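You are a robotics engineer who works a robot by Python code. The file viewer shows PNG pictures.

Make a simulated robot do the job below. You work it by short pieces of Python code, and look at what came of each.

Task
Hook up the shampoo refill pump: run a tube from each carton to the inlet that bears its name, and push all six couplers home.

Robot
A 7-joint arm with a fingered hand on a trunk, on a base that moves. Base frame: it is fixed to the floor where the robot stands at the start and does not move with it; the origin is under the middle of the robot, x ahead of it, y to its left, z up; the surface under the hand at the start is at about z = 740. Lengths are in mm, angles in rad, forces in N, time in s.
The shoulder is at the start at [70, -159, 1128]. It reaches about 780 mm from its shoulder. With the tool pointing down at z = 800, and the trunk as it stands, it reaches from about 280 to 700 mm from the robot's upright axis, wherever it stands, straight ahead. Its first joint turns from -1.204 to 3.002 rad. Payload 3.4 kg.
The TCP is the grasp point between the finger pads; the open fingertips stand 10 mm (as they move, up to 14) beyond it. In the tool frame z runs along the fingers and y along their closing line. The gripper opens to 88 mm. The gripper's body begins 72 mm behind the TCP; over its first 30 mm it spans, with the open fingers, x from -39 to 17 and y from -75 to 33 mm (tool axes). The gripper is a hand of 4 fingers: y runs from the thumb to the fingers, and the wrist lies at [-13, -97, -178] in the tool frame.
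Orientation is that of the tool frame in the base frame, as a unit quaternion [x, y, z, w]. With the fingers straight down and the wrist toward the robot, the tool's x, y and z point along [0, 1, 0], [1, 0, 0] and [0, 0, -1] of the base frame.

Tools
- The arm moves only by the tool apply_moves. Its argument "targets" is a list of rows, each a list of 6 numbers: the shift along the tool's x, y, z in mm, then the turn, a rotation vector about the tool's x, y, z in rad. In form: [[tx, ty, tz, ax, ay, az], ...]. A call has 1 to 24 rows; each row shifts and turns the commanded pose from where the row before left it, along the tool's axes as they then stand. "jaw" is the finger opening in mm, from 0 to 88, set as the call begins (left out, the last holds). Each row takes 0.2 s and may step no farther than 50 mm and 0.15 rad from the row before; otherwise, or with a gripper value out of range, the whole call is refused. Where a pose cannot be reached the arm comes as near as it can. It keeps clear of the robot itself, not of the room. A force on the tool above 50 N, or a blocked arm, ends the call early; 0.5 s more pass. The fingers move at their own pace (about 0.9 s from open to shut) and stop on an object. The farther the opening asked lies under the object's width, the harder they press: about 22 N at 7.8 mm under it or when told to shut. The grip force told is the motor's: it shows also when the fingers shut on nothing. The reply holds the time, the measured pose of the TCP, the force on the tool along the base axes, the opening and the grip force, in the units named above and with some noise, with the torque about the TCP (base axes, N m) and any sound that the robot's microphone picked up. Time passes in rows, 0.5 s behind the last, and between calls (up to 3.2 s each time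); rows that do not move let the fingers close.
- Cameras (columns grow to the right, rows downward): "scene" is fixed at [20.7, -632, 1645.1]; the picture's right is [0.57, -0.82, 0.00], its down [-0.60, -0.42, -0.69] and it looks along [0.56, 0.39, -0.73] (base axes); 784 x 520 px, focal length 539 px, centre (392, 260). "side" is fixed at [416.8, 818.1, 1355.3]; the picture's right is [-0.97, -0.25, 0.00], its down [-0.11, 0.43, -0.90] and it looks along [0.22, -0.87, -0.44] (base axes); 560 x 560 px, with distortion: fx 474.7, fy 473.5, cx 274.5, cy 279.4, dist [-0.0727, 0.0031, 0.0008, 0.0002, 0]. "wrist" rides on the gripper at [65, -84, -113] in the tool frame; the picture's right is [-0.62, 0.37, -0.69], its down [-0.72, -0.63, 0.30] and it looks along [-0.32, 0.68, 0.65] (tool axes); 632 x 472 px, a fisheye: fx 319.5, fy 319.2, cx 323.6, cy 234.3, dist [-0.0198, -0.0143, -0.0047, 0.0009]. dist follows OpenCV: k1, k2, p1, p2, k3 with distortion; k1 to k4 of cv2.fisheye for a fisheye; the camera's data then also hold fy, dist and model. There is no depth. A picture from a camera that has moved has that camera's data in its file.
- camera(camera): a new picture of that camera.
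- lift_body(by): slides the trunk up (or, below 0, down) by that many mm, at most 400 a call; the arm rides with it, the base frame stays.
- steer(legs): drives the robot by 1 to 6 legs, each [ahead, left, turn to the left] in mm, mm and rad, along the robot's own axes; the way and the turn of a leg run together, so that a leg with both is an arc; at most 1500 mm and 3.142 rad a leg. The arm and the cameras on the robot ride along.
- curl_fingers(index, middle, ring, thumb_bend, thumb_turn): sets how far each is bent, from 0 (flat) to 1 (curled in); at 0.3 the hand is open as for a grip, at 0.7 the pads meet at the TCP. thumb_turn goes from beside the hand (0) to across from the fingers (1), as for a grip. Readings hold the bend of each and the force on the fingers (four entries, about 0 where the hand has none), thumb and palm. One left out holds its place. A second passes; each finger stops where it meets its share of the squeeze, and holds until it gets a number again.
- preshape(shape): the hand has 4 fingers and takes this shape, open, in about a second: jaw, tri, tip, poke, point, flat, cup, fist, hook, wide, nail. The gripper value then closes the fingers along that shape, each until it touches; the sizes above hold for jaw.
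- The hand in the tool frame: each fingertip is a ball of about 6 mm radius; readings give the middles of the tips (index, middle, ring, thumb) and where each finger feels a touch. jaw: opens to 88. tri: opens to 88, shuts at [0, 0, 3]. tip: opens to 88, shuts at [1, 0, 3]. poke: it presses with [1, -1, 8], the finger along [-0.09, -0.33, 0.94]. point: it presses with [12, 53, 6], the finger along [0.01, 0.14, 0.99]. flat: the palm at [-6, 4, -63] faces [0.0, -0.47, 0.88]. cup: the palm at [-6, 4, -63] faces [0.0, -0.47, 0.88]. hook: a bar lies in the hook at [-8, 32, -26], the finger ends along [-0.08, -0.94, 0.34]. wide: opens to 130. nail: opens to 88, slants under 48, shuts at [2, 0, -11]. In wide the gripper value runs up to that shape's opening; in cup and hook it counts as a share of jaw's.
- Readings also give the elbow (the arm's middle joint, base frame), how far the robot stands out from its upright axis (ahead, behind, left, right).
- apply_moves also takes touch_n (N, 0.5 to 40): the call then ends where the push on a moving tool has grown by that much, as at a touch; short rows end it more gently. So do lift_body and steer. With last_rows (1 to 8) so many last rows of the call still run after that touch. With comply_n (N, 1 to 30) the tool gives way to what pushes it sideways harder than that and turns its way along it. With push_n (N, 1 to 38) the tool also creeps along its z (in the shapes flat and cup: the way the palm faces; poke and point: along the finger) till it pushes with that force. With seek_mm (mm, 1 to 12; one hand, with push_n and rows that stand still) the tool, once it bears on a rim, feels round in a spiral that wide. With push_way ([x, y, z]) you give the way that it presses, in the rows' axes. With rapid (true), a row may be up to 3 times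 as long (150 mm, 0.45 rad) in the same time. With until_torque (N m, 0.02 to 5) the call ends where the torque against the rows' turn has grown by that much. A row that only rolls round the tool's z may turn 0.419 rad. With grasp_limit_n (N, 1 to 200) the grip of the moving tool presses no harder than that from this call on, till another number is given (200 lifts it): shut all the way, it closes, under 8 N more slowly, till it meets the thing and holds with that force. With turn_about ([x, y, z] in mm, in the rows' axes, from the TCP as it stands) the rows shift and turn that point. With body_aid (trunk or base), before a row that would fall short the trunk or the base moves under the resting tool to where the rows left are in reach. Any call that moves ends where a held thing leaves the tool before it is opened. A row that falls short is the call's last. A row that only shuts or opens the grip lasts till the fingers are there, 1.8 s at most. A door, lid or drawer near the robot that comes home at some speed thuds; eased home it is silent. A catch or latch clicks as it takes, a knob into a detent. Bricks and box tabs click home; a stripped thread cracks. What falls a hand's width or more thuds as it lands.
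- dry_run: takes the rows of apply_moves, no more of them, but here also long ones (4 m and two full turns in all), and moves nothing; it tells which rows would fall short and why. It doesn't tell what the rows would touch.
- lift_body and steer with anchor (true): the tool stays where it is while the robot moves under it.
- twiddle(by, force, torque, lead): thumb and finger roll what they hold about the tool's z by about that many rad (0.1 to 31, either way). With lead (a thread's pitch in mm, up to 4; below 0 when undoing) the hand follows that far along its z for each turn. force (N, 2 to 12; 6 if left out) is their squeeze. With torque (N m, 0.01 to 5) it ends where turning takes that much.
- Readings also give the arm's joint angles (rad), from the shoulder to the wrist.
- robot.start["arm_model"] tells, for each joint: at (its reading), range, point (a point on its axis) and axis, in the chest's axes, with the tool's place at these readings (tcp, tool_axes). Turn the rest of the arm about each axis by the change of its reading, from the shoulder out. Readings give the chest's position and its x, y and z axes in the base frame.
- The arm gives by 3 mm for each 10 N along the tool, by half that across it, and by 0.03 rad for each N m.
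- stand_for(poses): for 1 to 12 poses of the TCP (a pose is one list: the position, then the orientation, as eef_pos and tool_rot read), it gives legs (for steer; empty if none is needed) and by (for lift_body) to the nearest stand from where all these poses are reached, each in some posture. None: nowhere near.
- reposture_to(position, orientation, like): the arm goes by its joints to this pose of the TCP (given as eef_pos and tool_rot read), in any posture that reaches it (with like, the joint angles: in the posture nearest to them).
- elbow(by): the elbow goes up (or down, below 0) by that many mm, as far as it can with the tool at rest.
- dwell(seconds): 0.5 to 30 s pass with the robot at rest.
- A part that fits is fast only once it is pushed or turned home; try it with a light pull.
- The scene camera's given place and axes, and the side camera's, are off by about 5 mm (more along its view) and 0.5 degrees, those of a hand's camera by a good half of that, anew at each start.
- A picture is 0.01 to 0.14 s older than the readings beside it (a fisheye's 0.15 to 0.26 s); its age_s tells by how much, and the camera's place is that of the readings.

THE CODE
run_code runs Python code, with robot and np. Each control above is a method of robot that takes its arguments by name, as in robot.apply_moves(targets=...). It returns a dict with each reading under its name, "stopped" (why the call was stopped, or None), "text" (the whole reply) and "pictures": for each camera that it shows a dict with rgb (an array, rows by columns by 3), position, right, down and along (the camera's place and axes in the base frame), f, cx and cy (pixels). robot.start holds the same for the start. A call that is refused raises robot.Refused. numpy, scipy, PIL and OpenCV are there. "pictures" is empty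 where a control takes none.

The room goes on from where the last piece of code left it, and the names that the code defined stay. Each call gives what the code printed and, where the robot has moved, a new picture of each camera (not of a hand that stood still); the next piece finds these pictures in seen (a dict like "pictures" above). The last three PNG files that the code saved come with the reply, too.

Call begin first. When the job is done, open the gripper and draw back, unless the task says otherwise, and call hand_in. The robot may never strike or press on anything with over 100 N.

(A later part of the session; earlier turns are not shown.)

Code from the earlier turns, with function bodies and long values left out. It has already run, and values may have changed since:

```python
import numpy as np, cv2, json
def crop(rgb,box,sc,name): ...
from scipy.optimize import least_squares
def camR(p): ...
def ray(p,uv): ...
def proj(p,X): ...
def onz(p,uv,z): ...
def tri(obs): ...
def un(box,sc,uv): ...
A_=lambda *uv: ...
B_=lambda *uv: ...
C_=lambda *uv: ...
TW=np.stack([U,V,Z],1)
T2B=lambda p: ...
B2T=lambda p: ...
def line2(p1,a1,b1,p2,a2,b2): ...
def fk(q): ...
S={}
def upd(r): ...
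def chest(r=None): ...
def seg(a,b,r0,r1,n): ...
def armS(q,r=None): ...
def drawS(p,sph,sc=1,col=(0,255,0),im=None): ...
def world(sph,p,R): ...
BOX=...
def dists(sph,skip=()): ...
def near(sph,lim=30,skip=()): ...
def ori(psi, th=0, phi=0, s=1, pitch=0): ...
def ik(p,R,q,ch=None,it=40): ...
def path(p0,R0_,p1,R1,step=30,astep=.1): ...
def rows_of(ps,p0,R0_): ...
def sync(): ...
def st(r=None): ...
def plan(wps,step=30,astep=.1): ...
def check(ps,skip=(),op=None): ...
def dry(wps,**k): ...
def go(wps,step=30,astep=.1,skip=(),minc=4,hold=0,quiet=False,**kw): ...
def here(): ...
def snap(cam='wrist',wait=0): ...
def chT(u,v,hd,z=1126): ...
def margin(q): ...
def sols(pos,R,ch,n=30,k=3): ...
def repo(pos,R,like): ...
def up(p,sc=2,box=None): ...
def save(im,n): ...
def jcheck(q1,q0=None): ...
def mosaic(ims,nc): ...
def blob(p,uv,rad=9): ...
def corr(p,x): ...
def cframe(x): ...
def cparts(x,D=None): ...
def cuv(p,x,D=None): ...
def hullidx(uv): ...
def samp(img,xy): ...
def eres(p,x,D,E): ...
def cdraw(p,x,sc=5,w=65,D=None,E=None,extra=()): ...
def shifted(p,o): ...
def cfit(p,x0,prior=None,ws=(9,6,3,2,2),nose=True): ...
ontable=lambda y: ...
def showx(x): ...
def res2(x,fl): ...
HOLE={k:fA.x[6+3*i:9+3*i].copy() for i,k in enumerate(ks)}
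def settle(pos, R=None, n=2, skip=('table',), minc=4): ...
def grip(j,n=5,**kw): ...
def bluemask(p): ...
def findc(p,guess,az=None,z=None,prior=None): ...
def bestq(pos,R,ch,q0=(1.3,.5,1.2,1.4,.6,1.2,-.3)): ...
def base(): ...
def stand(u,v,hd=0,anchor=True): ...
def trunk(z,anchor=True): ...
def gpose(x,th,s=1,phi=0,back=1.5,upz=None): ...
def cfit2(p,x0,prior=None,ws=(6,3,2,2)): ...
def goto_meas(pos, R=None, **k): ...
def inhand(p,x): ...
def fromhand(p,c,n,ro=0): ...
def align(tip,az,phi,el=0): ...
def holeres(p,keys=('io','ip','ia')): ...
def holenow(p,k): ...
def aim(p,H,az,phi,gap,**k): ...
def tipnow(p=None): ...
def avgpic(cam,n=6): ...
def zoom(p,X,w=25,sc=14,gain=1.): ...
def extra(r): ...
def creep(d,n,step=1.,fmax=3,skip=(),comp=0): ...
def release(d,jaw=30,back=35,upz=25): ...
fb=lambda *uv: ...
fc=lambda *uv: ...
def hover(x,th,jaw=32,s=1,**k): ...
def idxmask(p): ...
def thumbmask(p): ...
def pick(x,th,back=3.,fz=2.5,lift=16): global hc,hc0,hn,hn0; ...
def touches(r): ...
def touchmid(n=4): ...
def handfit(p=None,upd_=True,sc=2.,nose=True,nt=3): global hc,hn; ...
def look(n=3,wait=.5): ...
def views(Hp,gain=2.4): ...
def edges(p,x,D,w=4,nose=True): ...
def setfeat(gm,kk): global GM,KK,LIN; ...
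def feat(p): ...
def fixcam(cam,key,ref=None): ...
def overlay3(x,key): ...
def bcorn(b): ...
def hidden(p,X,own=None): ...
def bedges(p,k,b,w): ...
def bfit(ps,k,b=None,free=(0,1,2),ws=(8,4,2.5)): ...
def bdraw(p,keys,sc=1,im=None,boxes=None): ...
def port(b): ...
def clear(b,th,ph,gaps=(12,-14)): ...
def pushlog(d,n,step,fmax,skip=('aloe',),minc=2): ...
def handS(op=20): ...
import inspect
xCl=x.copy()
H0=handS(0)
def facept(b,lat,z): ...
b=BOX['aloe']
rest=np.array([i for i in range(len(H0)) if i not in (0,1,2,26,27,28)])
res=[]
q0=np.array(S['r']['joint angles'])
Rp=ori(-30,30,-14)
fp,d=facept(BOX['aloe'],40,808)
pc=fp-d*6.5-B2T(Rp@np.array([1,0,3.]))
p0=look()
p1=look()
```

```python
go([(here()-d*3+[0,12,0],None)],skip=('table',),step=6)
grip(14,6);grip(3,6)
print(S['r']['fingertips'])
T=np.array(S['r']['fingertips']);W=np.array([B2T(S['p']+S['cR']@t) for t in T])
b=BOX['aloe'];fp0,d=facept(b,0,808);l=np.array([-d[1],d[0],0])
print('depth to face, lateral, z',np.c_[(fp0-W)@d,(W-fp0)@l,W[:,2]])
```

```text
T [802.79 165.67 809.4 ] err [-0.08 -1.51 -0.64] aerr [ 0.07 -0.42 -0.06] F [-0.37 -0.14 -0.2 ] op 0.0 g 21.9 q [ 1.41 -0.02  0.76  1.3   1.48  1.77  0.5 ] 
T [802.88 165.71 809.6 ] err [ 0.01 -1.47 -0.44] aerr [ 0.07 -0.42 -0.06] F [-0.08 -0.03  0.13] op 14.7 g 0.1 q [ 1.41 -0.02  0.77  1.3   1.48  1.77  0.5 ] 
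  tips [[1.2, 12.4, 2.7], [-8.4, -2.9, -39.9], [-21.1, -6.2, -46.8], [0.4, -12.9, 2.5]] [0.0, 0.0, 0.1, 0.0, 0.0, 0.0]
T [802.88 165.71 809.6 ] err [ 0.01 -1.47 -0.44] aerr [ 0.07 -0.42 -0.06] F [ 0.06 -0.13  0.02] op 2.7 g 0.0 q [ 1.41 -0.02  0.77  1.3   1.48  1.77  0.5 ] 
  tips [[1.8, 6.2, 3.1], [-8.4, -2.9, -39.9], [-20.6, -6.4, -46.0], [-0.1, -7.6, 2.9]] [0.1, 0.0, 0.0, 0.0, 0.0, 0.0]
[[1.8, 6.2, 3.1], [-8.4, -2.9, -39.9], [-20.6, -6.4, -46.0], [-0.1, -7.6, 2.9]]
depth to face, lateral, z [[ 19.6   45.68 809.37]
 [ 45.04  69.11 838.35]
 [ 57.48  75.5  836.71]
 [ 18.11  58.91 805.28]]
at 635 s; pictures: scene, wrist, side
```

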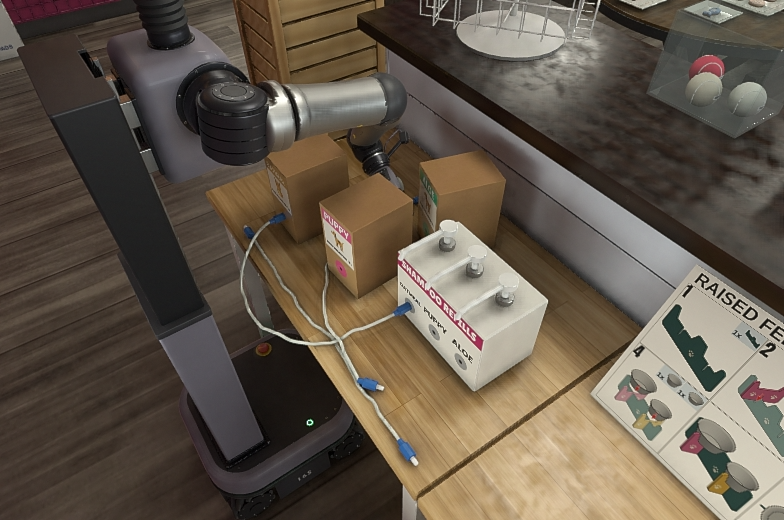

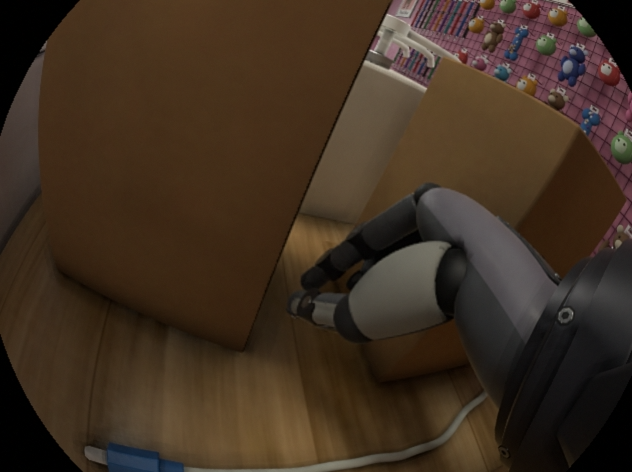

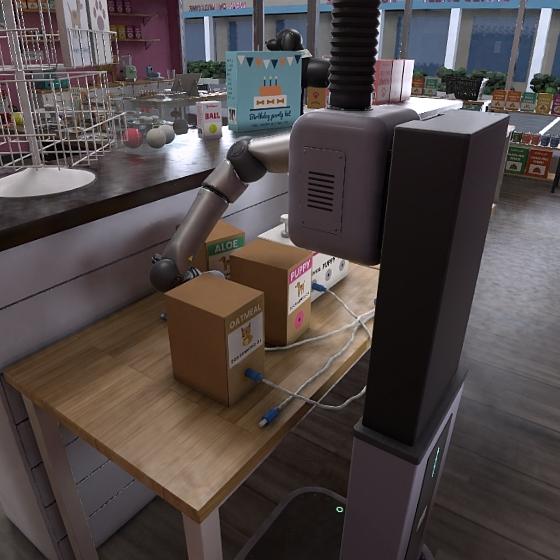

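```python
go([(here()+d*8-l*18,None)],skip=('table',),step=5,minc=0)
pushlog(d,10,2,24,skip=('aloe','table'))
p1=look();b1=bfit([p1],'aloe',b=[b[0]+8*d[0],b[1]+8*d[1]]+list(b[2:]))
save(bdraw(p1,['aloe'],boxes={'aloe':b1}),'a')
```

```text
T [804.93 146.8  808.7 ] err [-0.66 -0.87 -1.34] aerr [ 0.07 -0.31 -0.08] F [ 0.39 -0.17 -0.2 ] op 2.7 g 0.1 q [1.43 0.03 0.74 1.34 1.46 1.74 0.5 ] 
0 tcp [806.82 146.34 808.6 ] F [-0.07  0.44  0.1 ] along 0.2 [1.8, 6.2, 3.1] [-0.1, -7.6, 2.9] []
1 tcp [809.66 147.32 808.4 ] F [-0.68  0.04  0.32] along 0.7 [1.8, 6.2, 3.1] [0.5, -7.6, 2.5] []
2 tcp [810.41 145.89 808.6 ] F [-2.79  1.    0.79] along 3.0 [1.8, 6.2, 3.1] [-1.0, -7.6, 2.8] []
3 tcp [810.61 145.65 809.  ] F [-6.39  1.36 -0.17] along 6.5 [1.8, 6.2, 3.1] [-1.0, -7.6, 2.8] []
4 tcp [811.03 146.23 808.7 ] F [-9.59  2.99 -0.25] along 10.0 [1.8, 6.2, 3.1] [-1.3, -8.3, 2.2] []
5 tcp [813.37 145.41 809.1 ] F [-10.21   2.92  -0.3 ] along 10.6 [1.8, 6.2, 3.1] [0.8, -8.7, 2.5] []
6 tcp [815.81 147.73 808.8 ] F [-9.85  4.19  0.03] along 10.6 [1.8, 6.2, 3.1] [1.4, -8.8, 2.4] []
7 tcp [817.24 146.77 809.4 ] F [-8.98  5.38  0.36] along 10.1 [1.8, 6.2, 3.1] [-1.3, -9.1, 3.2] []
8 tcp [818.23 145.87 809.2 ] F [-9.55  6.6   0.75] along 11.0 [1.8, 6.2, 3.1] [-1.6, -8.1, 1.4] []
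9 tcp [820.04 145.05 809.6 ] F [-9.51  6.4   0.28] along 10.9 [1.3, 7.9, 3.3] [-0.7, -7.5, 2.2] []
aloe [885.82  85.72 -18.69  74.17  56.68 740.   939.99] 22 0.45
at 650 s; pictures: scene, wrist, side, a.png
```

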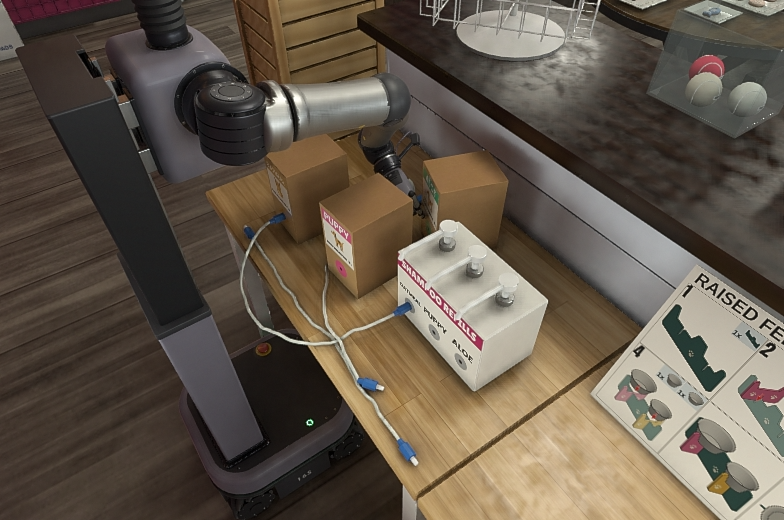

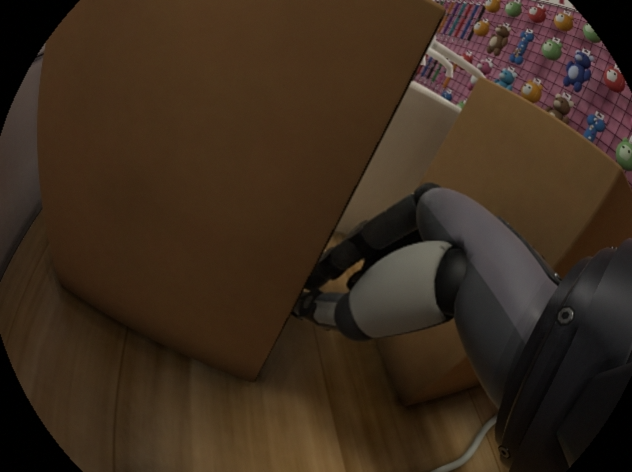

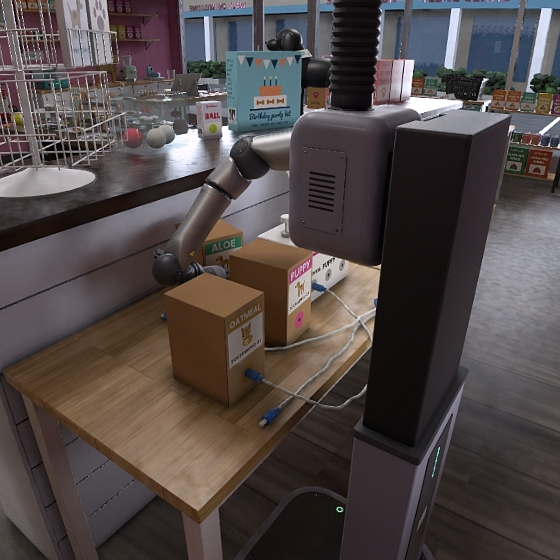

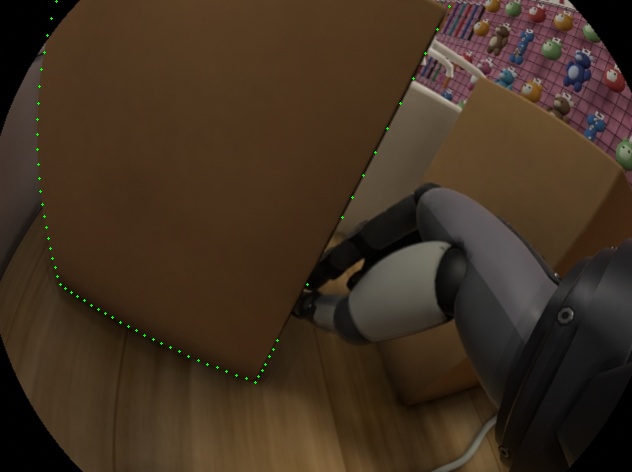

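```python
BOX['aloe']=b1;BOX['puppy'][0]=665.0;BOX['puppy'][1]=125.5
for sh,yw in ((10,-22),(14,-25),(18,-28),(22,-26),(22,-31),(26,-34),(18,-34)):
    a=np.radians(-28);bb=[b1[0]+sh*np.cos(a),b1[1]+sh*np.sin(a),yw]+list(b1[3:])
    best=sorted([(clear(bb,th,ph),th,ph) for th in (10,15,20,25,30) for ph in (-30,-25,-20,-15,-10,-5,0)],reverse=True)
    b20=[x for x in best if x[1]==20][0];b25=[x for x in best if x[1]==25][0]
    print(sh,yw,'total',round(np.hypot(bb[0]-875.3,bb[1]-88.7),1),best[0],b20,b25,port(bb))
```

```text
10 -22 total 20.8 ((7.0, 'aloe4'), 10, -25) ((0.4, 'puppy21'), 20, -30) ((-4.7, 'puppy21'), 25, -30) [825.89 108.81 790.1 ]
14 -25 total 24.8 ((8.8, 'aloe26'), 15, -25) ((8.4, 'puppy21'), 20, -30) ((3.2, 'puppy21'), 25, -30) [830.97 110.49 790.1 ]
18 -28 total 28.8 ((8.9, 'aloe26'), 25, -25) ((8.8, 'aloe26'), 20, -15) ((8.9, 'aloe26'), 25, -25) [836.23 112.09 790.1 ]
22 -26 total 32.8 ((8.9, 'aloe26'), 25, -25) ((8.8, 'aloe26'), 20, -15) ((8.9, 'aloe26'), 25, -25) [838.59 107.91 790.1 ]
22 -31 total 32.8 ((8.9, 'aloe26'), 30, -20) ((8.8, 'aloe26'), 20, -5) ((8.9, 'aloe26'), 25, -10) [841.68 113.59 790.1 ]
26 -34 total 36.8 ((8.9, 'aloe26'), 30, -5) ((8.8, 'aloe26'), 20, -5) ((8.9, 'aloe26'), 25, 0) [847.29 114.99 790.1 ]
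18 -34 total 28.8 ((8.9, 'aloe26'), 30, -15) ((8.8, 'aloe26'), 20, -5) ((8.9, 'aloe26'), 25, -10) [840.23 118.74 790.1 ]
at 650 s; pictures: none, as the robot has not moved
```

```python
a=np.radians(-16);d=np.array([np.cos(a),np.sin(a),0])
pushlog(d,6,2.5,20,skip=('aloe','table'))
p1=look();b=b1;b2=bfit([p1],'aloe',b=[b[0]+10*d[0],b[1]+12*d[1],b[2]-4]+list(b[3:]))
save(bdraw(p1,['aloe'],boxes={'aloe':b2}),'a')
T=np.array(S['r']['fingertips']);W=np.array([B2T(S['p']+S['cR']@t) for t in T])
fp0,d_=facept(b2,0,808);l=np.array([-d_[1],d_[0],0])
print('depth to face, lateral, z',np.c_[(fp0-W)@d_,(W-fp0)@l,W[:,2]])
```

```text
0 tcp [821.65 144.17 810.2 ] F [-10.72   5.52   0.79] along 11.8 [1.3, 7.9, 3.3] [-1.5, -8.5, 2.9] []
1 tcp [824.2  142.25 809.8 ] F [-9.73  4.87  0.79] along 10.7 [1.3, 7.9, 3.3] [-2.2, -7.7, 2.3] []
2 tcp [827.6  144.29 810.3 ] F [-10.09   5.19   0.45] along 11.1 [1.3, 7.9, 3.3] [-2.2, -7.7, 2.3] []
3 tcp [830.17 142.59 810.5 ] F [-8.98  5.42  0.59] along 10.1 [1.4, 6.1, 3.0] [-1.0, -5.6, 2.0] []
4 tcp [832.3  140.94 808.3 ] F [-10.52   5.29   2.37] along 11.6 [1.4, 6.1, 3.0] [-1.0, -5.6, 2.0] []
5 tcp [834.23 140.07 810.4 ] F [-9.8   5.28  1.73] along 10.9 [1.4, 6.1, 3.0] [-1.0, -5.6, 2.0] []
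aloe [898.07  80.96 -22.7   74.17  56.68 740.   939.99] 22 0.41
depth to face, lateral, z [[  5.59  23.15 809.83]
 [ 32.54  43.39 841.08]
 [ 47.76  48.17 839.14]
 [  6.7   34.85 807.46]]
at 659 s; pictures: scene, wrist, side, a.png
```

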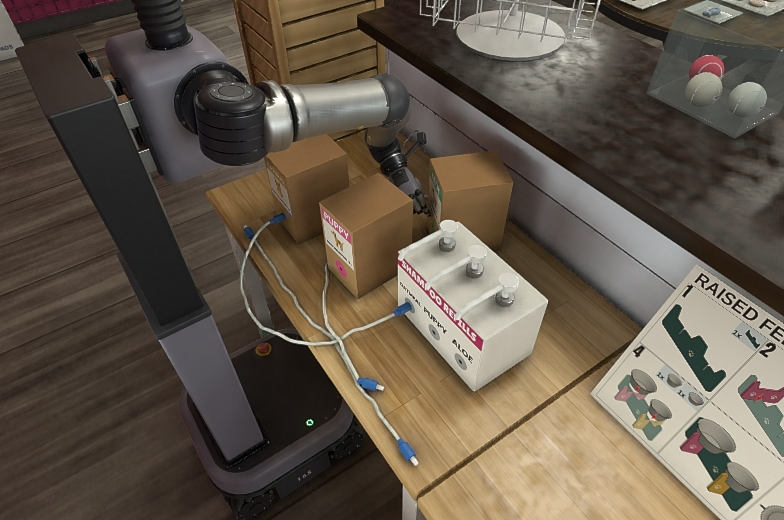

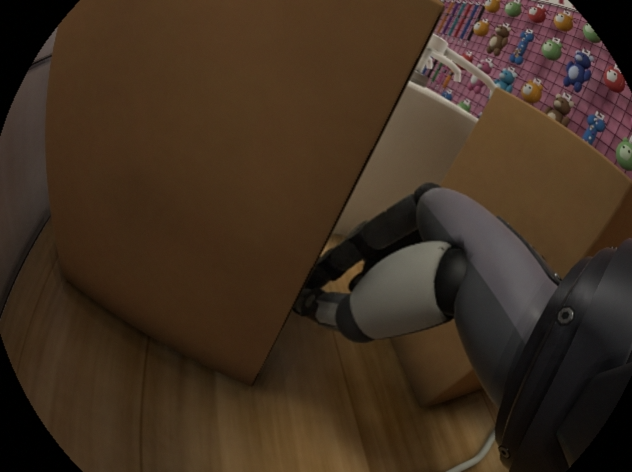

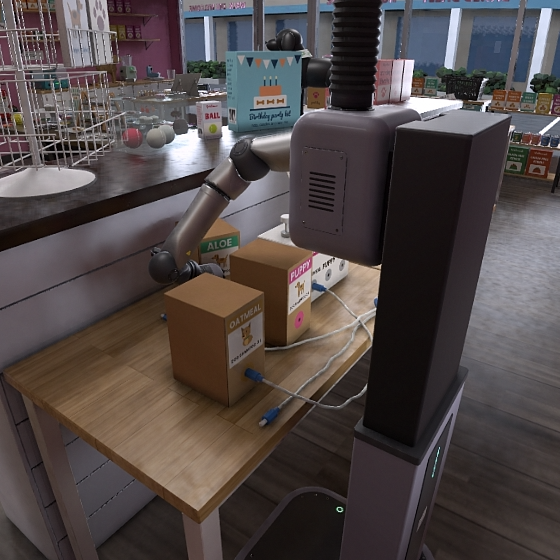

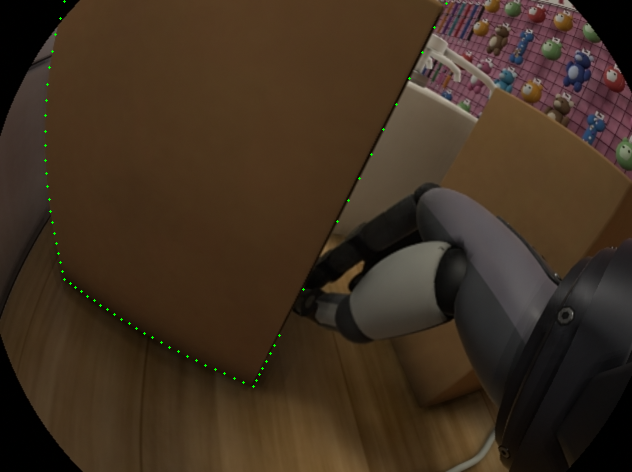

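```python
BOX['aloe']=b2
go([(here()-d_*7,None)],skip=('aloe','table'),quiet=True);go([(here()+l*13,None)],skip=('aloe','table'),quiet=True)
go([(here()+d_*3,None)],skip=('aloe','table'),quiet=True)
a=np.radians(5);d=np.array([np.cos(a),np.sin(a),0])
pushlog(d,7,2.5,20,skip=('aloe','table'))
p1=look();b=b2;b3=bfit([p1],'aloe',b=[b[0]+8,b[1]-4,b[2]-6]+list(b[3:]))
save(bdraw(p1,['aloe'],boxes={'aloe':b3}),'a')
T=np.array(S['r']['fingertips']);W=np.array([B2T(S['p']+S['cR']@t) for t in T])
fp0,d_=facept(b3,0,808);l=np.array([-d_[1],d_[0],0])
print('depth to face, lateral, z',np.c_[(fp0-W)@d_,(W-fp0)@l,W[:,2]])
for th in (15,20,25,30): print(th,[(ph,clear(b3,th,ph)) for ph in (-25,-20,-15,-10,-5,0)])
```

```text
0 tcp [840.01 152.75 809.  ] F [-7.35  2.3  -0.07] along 7.1 [1.2, 5.7, 2.7] [-1.2, -4.9, 1.1] []
1 tcp [841.35 153.15 808.7 ] F [-9.24  3.21  0.79] along 8.9 [1.2, 5.7, 2.7] [-0.8, -4.1, 2.4] []
2 tcp [843.5  154.82 809.1 ] F [-9.25  3.55  0.26] along 8.9 [1.2, 5.7, 2.7] [-0.6, -5.8, 2.4] []
3 tcp [846.97 155.82 809.3 ] F [-9.18  4.39  0.73] along 8.8 [0.9, 6.7, 4.2] [-1.2, -6.3, 2.4] []
4 tcp [847.21 153.77 809.2 ] F [-9.45  4.81  0.49] along 9.0 [0.8, 7.6, 3.0] [-1.2, -6.3, 2.4] []
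5 tcp [850.53 155.46 809.9 ] F [-8.62  4.47  0.46] along 8.2 [0.7, 7.8, 3.8] [-1.0, -7.0, 1.8] []
6 tcp [852.88 155.18 809.4 ] F [-8.97  4.63  0.57] along 8.5 [0.7, 7.8, 3.8] [-1.0, -7.0, 1.8] []
aloe [906.    78.11 -27.29  74.17  56.68 740.   939.99] 45 0.22
depth to face, lateral, z [[  6.26  35.74 808.43]
 [ 34.51  56.18 838.67]
 [ 49.78  59.99 838.24]
 [  8.04  50.42 805.71]]
15 [(-25, (8.8, 'aloe26')), (-20, (8.8, 'aloe26')), (-15, (8.8, 'aloe26')), (-10, (8.8, 'aloe26')), (-5, (8.8, 'aloe26')), (0, (1.6, 'aloe57'))]
20 [(-25, (8.8, 'aloe26')), (-20, (8.8, 'aloe26')), (-15, (8.8, 'aloe26')), (-10, (8.8, 'aloe26')), (-5, (6.8, 'puppy45')), (0, (4.1, 'puppy45'))]
25 [(-25, (8.9, 'aloe26')), (-20, (8.9, 'aloe26')), (-15, (7.5, 'puppy45')), (-10, (4.9, 'puppy45')), (-5, (2.3, 'puppy45')), (0, (-0.2, 'puppy45'))]
30 [(-25, (7.6, 'puppy45')), (-20, (5.2, 'puppy45')), (-15, (2.8, 'puppy45')), (-10, (0.5, 'puppy45')), (-5, (-1.9, 'puppy45')), (0, (-4.2, 'puppy45'))]
at 671 s; pictures: scene, wrist, side, a.png
```

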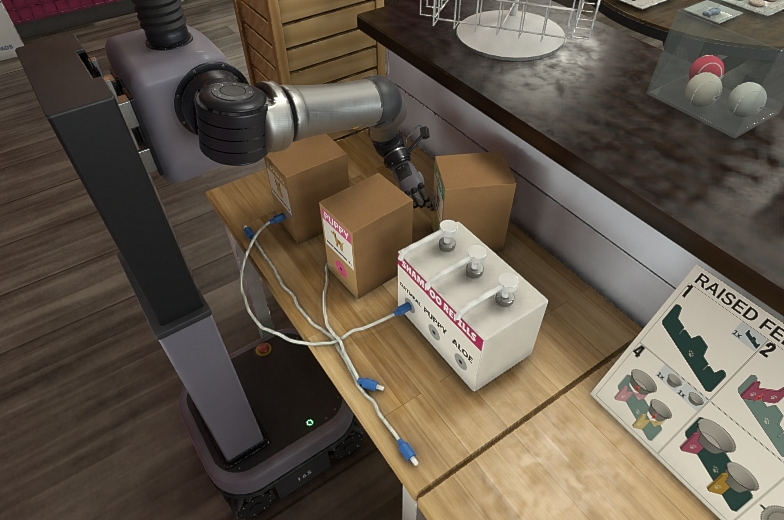

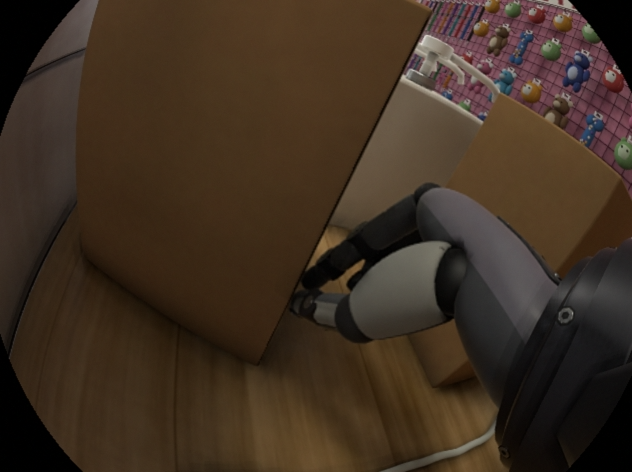

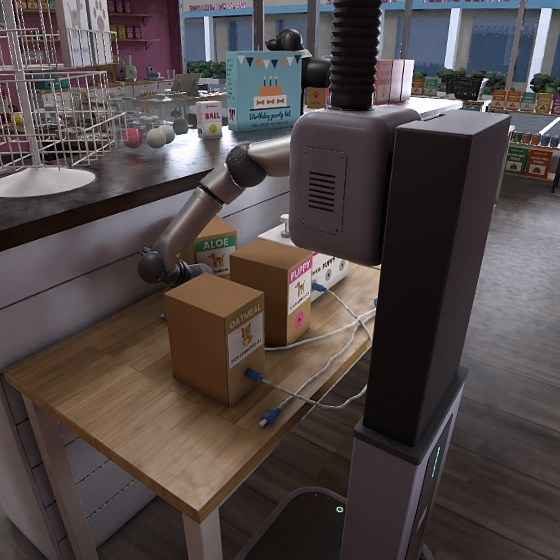

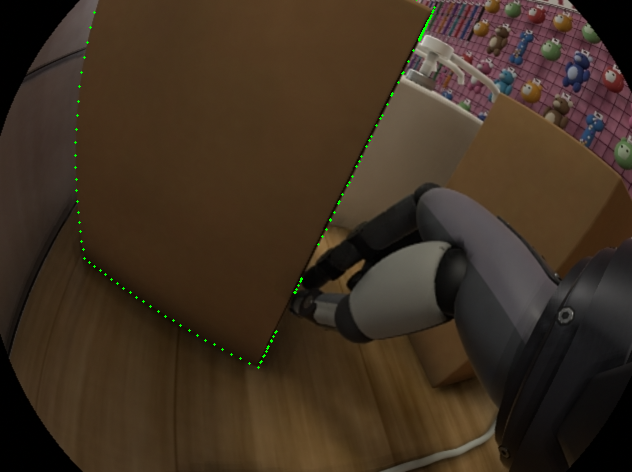

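```python
BOX['aloe']=b3
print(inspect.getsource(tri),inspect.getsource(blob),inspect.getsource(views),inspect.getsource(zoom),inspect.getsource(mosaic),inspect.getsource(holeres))
go([(here()-d_*12,None)],skip=('aloe','table'),quiet=True)
go([((810,175,815),ori(-28,25,-12))],skip=('table',),step=10);v1=look()
go([((785,200,800),ori(-28,22,-5))],skip=('table',),step=10);v2=look()
Pp=port(b3);print(Pp)
save(np.hstack([bdraw(v1,['aloe']),bdraw(v2,['aloe'])]),'a')
```

```text
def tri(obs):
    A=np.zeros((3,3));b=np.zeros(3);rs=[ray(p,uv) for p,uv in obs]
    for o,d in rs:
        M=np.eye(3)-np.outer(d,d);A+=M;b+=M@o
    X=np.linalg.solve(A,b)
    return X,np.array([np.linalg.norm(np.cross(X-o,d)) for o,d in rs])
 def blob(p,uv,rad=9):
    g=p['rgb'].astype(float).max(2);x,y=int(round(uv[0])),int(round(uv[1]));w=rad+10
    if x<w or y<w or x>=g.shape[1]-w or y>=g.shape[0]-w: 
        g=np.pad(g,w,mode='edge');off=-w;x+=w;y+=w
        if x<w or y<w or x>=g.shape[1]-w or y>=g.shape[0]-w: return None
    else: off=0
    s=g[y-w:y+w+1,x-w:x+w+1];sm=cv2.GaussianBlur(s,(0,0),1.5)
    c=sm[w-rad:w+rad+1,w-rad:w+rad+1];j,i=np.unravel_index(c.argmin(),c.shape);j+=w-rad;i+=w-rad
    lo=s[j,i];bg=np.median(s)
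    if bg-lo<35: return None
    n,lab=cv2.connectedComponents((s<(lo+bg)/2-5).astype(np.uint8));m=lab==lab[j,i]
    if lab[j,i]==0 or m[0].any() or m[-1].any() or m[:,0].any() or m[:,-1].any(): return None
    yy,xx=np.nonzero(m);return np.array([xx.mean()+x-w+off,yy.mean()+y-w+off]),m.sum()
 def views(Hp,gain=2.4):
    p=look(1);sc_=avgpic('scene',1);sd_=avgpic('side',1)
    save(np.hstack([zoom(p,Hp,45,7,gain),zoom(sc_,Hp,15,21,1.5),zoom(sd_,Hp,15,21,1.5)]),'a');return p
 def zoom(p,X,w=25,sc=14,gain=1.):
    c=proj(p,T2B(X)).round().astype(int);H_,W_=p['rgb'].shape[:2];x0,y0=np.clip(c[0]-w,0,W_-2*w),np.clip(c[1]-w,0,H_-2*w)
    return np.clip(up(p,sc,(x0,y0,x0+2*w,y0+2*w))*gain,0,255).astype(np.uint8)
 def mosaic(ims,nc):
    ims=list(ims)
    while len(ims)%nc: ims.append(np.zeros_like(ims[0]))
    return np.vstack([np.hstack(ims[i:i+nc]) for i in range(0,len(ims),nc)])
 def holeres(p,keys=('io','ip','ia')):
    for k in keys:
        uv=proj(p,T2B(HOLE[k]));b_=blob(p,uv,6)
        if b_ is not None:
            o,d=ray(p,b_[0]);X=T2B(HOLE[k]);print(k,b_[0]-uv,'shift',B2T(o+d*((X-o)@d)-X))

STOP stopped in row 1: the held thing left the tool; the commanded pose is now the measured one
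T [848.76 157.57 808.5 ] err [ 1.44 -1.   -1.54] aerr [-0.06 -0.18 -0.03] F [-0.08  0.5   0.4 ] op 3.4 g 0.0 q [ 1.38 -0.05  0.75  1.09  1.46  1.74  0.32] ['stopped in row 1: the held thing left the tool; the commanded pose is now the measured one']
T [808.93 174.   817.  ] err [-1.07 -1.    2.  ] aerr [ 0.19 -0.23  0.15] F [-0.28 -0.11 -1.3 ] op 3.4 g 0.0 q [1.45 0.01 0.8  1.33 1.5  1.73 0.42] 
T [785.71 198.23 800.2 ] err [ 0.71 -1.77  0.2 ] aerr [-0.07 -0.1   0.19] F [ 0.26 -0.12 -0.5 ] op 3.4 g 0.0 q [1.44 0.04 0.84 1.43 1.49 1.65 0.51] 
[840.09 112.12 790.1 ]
at 678 s; pictures: scene, wrist, side, a.png
```

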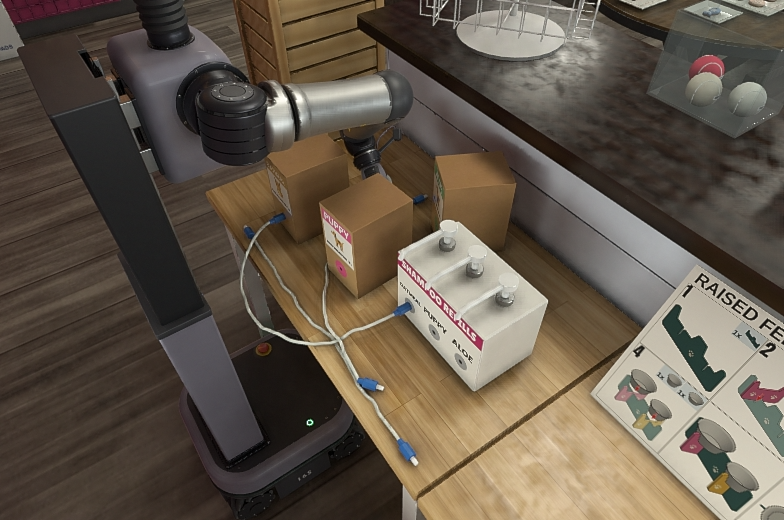

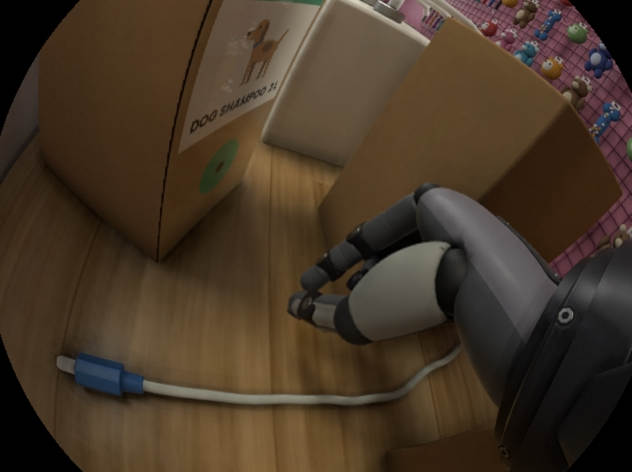

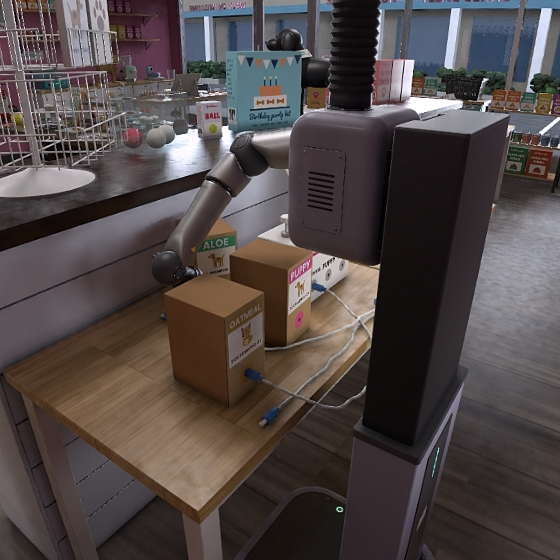

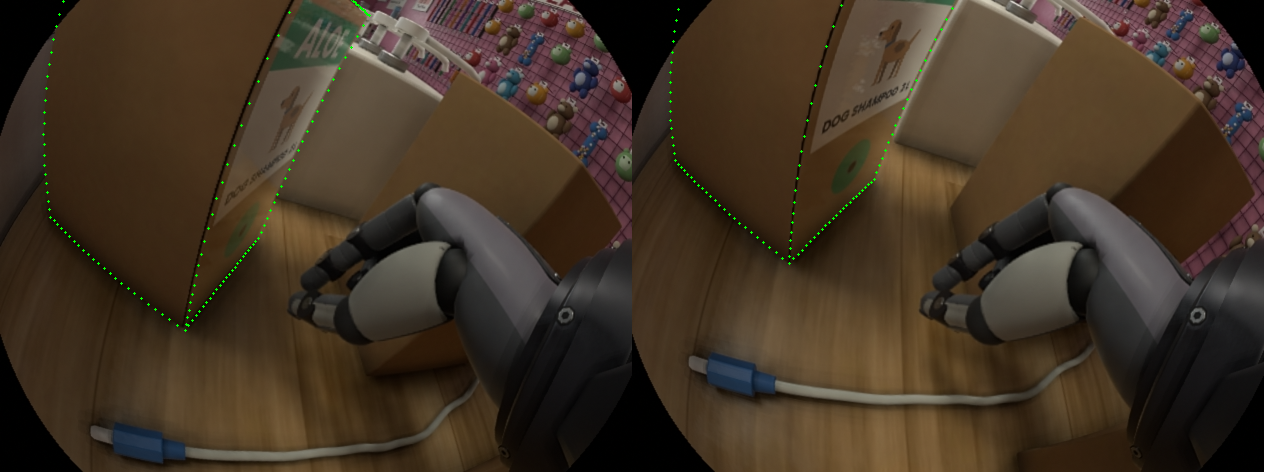

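```python
VS=[v1,v2]
cands=[((790,215,772),ori(-35,28,-3)),((778,215,800),ori(-20,25,8)),((785,185,850),ori(-25,20,0)),((800,150,840),ori(-25,18,-5)),((800,140,795),ori(-27,20,-14))]
for w in cands:
    try:
        go([w],skip=('table',),step=12,minc=5);VS.append(look())
    except Exception as e: print(w[0],e)
save(mosaic([zoom(p,Pp,45,4,2.2) for p in VS],4),'a')
```

```text
T [791.06 215.13 773.6 ] err [1.06 0.13 1.6 ] aerr [ 0.06 -0.03  0.03] F [-0.48 -0.72 -0.7 ] op 3.4 g 0.0 q [ 1.32 -0.07  0.83  1.22  1.48  1.64  0.61] 
(778, 215, 800) too close {'oat': (-22.5, 52), 'puppy': (5.4, 16)}
(785, 185, 850) too close {'oat': (10.6, 54), 'puppy': (-7.0, 45)}
(800, 150, 840) too close {'oat': (15.8, 54), 'puppy': (1.9, 45)}
(800, 140, 795) too close {'oat': (17.0, 71), 'puppy': (3.7, 21)}
at 681 s; pictures: scene, wrist, side, a.png
```

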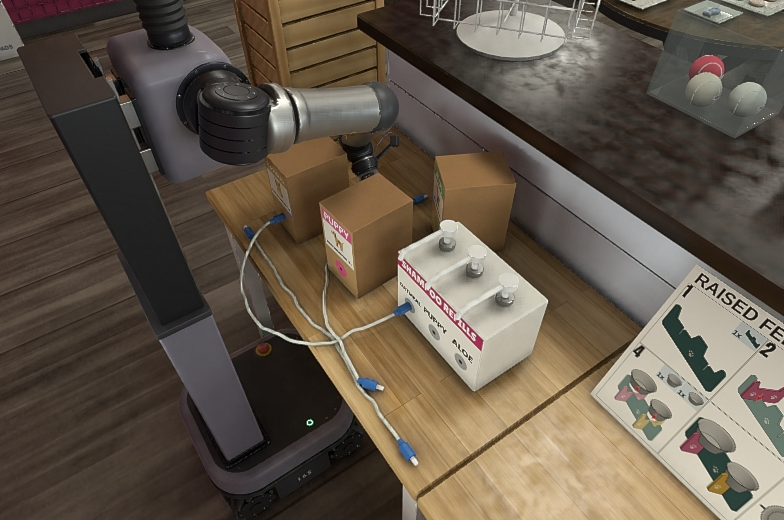

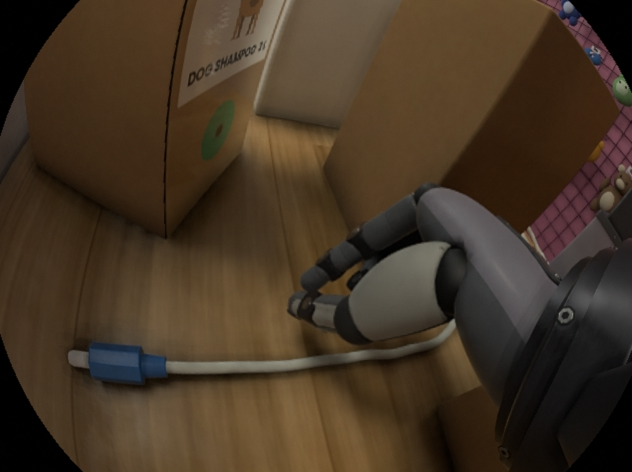

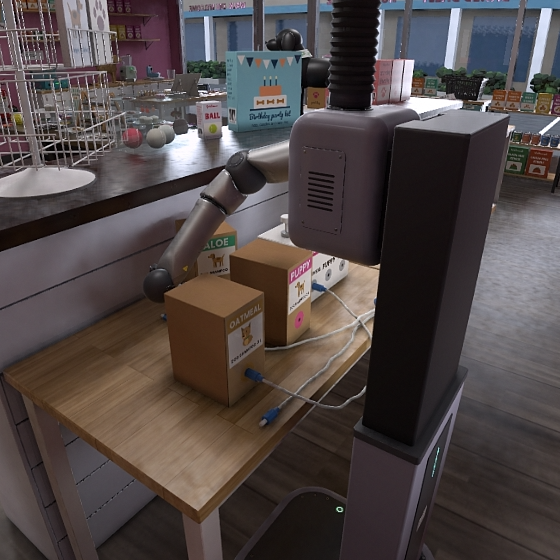

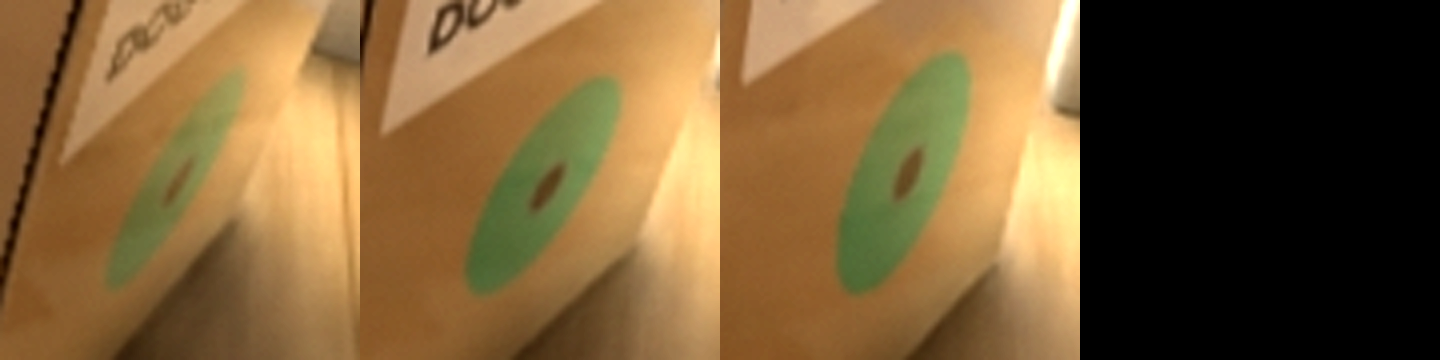

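```python
def discpts(p,H,col='g',rad=45):
    rgb=p['rgb'].astype(float);c=proj(p,T2B(H))
    if col=='g': f=(rgb[...,1]-rgb[...,0])/(rgb.sum(2)+15)*3
    else: f=(rgb[...,2]+rgb[...,0]-2*rgb[...,1])/(rgb.sum(2)+15)*3
    f=cv2.GaussianBlur(f,(0,0),.7);x0,y0=int(c[0])-rad,int(c[1])-rad;x0=max(x0,0);y0=max(y0,0)
    s=cv2.resize(f[y0:y0+2*rad,x0:x0+2*rad],None,fx=4,fy=4,interpolation=cv2.INTER_CUBIC)
    hi=np.percentile(s,97);lo=np.median(s);m=(s>(hi+lo)/2).astype(np.uint8)
    cs,hh=cv2.findContours(m,cv2.RETR_CCOMP,cv2.CHAIN_APPROX_NONE)
    i=max([j for j in range(len(cs)) if hh[0][j][3]<0],key=lambda j:cv2.contourArea(cs[j]))
    inner=[j for j in range(len(cs)) if hh[0][j][3]==i]
    tr=lambda a:(a[:,0,:]+.5)/4-.5+[x0,y0]
    return tr(cs[i])[::6],(tr(cs[max(inner,key=lambda j:len(cs[j]))]).mean(0) if inner else None)
def discfit(ps,H,az,col='g',r0=None,zp=None,azp=None,pts=None):
    D=pts or [discpts(p,H,col) for p in ps]
    t=np.linspace(0,2*np.pi,361)
    def r_(y):
        a=np.radians(y[3]);l=np.array([-np.sin(a),np.cos(a),0]);C=y[:3]+y[4]*(np.outer(np.cos(t),l)+np.outer(np.sin(t),[0,0,1]));o=[]
        for p,(E,_) in zip(ps,D):
            uv=proj(p,C@TW.T).astype(np.float32);o+=[cv2.pointPolygonTest(uv*64,(float(e[0]*64),float(e[1]*64)),True)/64 for e in E]
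        if r0: o.append((y[4]-r0)*20)
        if zp: o.append((y[2]-zp)*20)
        if azp is not None: o.append((y[3]-azp)*20)
        return np.array(o)
    f=least_squares(r_,np.r_[H,az,r0 or 22],loss='cauchy',f_scale=.4,diff_step=None,x_scale=1,jac=lambda y:np.stack([(r_(y+e*.05)-r_(y-e*.05))/.1 for e in np.eye(5)],1))
    print('disc',f.x,round(np.median(np.abs(f.fun)),2));return f.x
for w in [((800,190,850),ori(-25,18,-5)),((808,160,830),ori(-27,18,-10)),((805,150,790),ori(-27,20,-14))]:
    try:
        go([w],skip=('table',),step=12,minc=5);VS.append(look())
    except Exception as e: print(w[0],e)
y=discfit(VS,Pp,-27.3)
for p in VS: discfit([p],y[:3],y[3],r0=y[4],zp=790.1)
D=[discpts(p,Pp) for p in VS];ob=[(p,d[1]) for p,d in zip(VS,D) if d[1] is not None];X,e=tri(ob);print(B2T(X),e)
print([B2T(onz(p,uv,790.1)) for p,uv in ob])
print(bfit(VS,'aloe'))
save(mosaic([zoom(p,Pp,45,4,2.2) for p in VS],3),'a')
```

```text
T [801.06 189.09 850.3 ] err [ 1.06 -0.91  0.3 ] aerr [ 0.25 -0.2   0.25] F [0.56 1.07 0.1 ] op 3.4 g 0.1 q [1.58 0.13 0.89 1.55 1.54 1.68 0.39] 
T [808.51 158.22 830.6 ] err [ 0.51 -1.78  0.6 ] aerr [ 0.24  0.04 -0.18] F [-0.25  0.65 -0.1 ] op 3.4 g 0.0 q [1.52 0.12 0.83 1.43 1.54 1.69 0.32] 
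T [806.35 149.27 791.2 ] err [ 1.35 -0.73  1.2 ] aerr [ 0.33  0.06 -0.24] F [ 0.02 -1.17  0.3 ] op 3.4 g 0.1 q [1.4  0.05 0.77 1.27 1.5  1.69 0.3 ] 
disc [839.65 112.48 789.24 -27.37  20.2 ] 0.67
disc [840.9  112.09 790.1  -27.18  20.19] 0.16
disc [839.4  110.89 787.79 -27.41  20.2 ] 0.17
disc [839.79 109.99 790.1  -27.32  20.2 ] 0.19
disc [838.88 111.57 790.1  -27.84  20.2 ] 0.13
disc [839.97 114.46 790.1  -28.19  20.2 ] 0.18
disc [840.56 114.65 790.1  -27.35  20.2 ] 0.16
[839.47 110.89 788.57] [1.06 0.64 1.88 1.31 2.48]
[array([840.83, 112.2 , 790.1 ]), array([839.17, 113.52, 790.1 ]), array([839.48, 109.79, 790.1 ]), array([838.57, 111.16, 790.1 ]), array([841.19, 116.45, 790.1 ])]
aloe [905.95  78.33 -27.61  74.17  56.68 740.   939.99] 300 0.54
[np.float64(905.9450291589325), np.float64(78.33143842138486), np.float64(-27.610566851077085), np.float64(74.1650085394479), np.float64(56.67814579761345), np.float64(740.0), np.float64(939.9935072029356)]
at 690 s; pictures: scene, wrist, side, a.png
```

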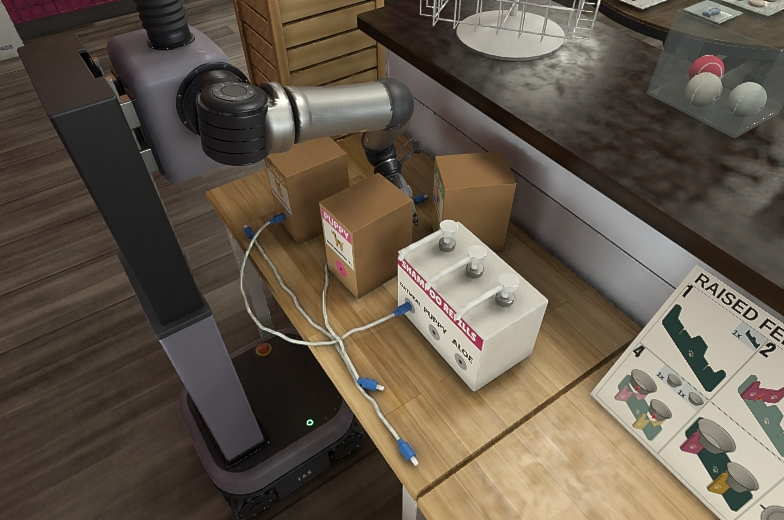

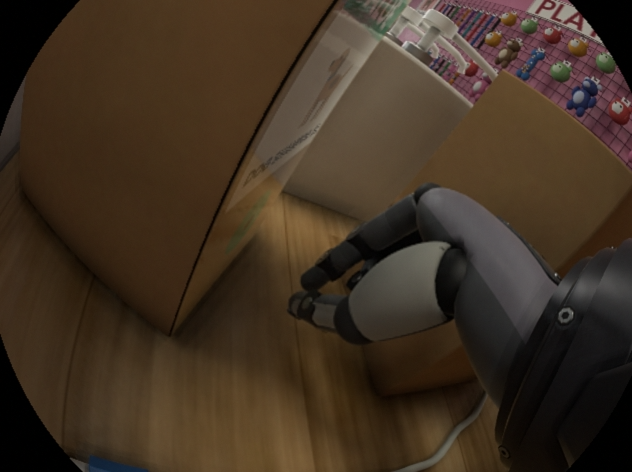

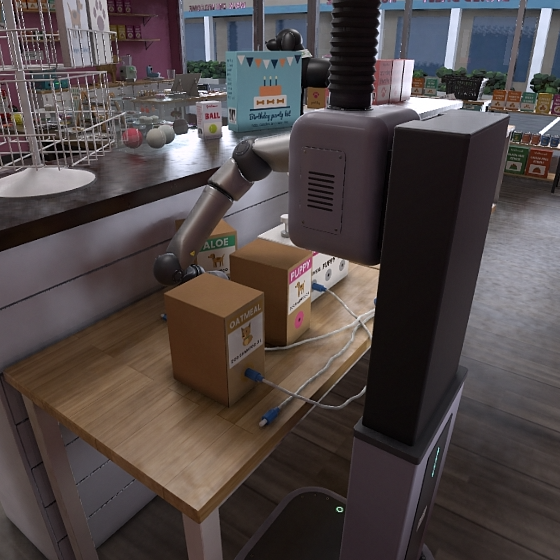

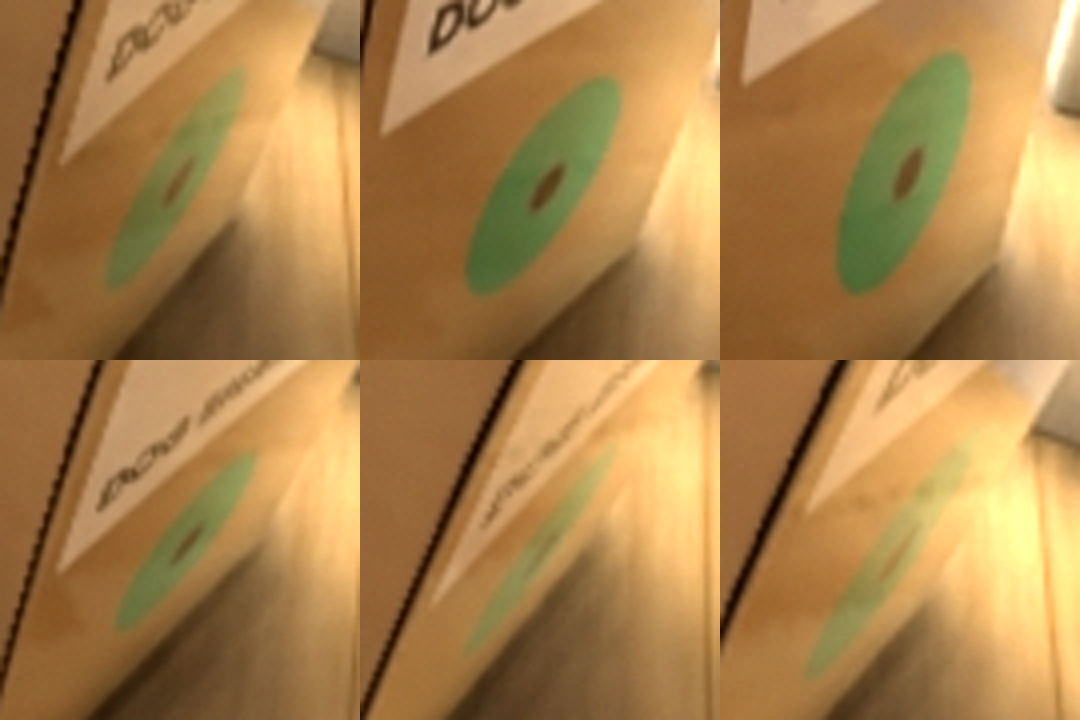

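```python
HOLE['ca']=np.array([839.9,112.2,790.1]);BOX['aloe']=[905.95,78.3,-27.5]+list(BOX['aloe'][3:])
go([((815,200,805),ori(-22,21,-8)),((850,240,800),ori(-5,21,0))],skip=('table',),step=15,minc=5)
grip(32,5)
pos,R=hover(xCl,21);dry([(pos,R)],skip=('table',))
go([(pos,R)],skip=('table',),step=10)
p=look();x,E=findc(p,xCl[:2],0);save(cdraw(p,x,E=E),'a');xCl=x.copy()
```

```text
T [850.09 239.69 801.  ] err [ 0.09 -0.31  1.  ] aerr [-0.14 -0.3   0.14] F [ 0.64 -0.29  0.1 ] op 3.4 g 0.0 q [ 1.49 -0.02  0.8   1.37  1.3   1.47  0.2 ] 
T [850.38 239.48 801.2 ] err [ 0.38 -0.52  1.2 ] aerr [-0.12 -0.29  0.03] F [ 0.02  0.22 -0.15] op 31.7 g 0.0 q [ 1.49 -0.02  0.8   1.37  1.3   1.47  0.2 ] 
  tips [[-0.4, 22.0, 3.1], [-7.6, -3.4, -40.2], [-20.5, -5.5, -47.1], [-0.7, -23.5, 1.7]] [0.0, 0.0, 0.0, 0.1, 0.0, 0.1]
({}, 0.0, array([ 1.4 , -0.07,  0.76,  1.17,  1.25,  1.37,  0.05]))
every row is in reach
fingertips at the last pose, as now bent (base frame): [[900.0, -106.0, 768.0], [889.0, -75.0, 806.0], [875.0, -67.0, 808.0], [916.0, -64.0, 769.0]]
T [878.12 243.07 770.  ] err [ 0.18  0.04 -0.6 ] aerr [ 0.01 -0.09  0.01] F [ 0.01 -0.32 -0.1 ] op 31.7 g 0.1 q [ 1.4  -0.07  0.76  1.18  1.25  1.37  0.06] 
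coupler [888.32 243.14 748.34   0.28   1.06   3.95] (112, 0.19)
at 698 s; pictures: scene, wrist, side, a.png
```

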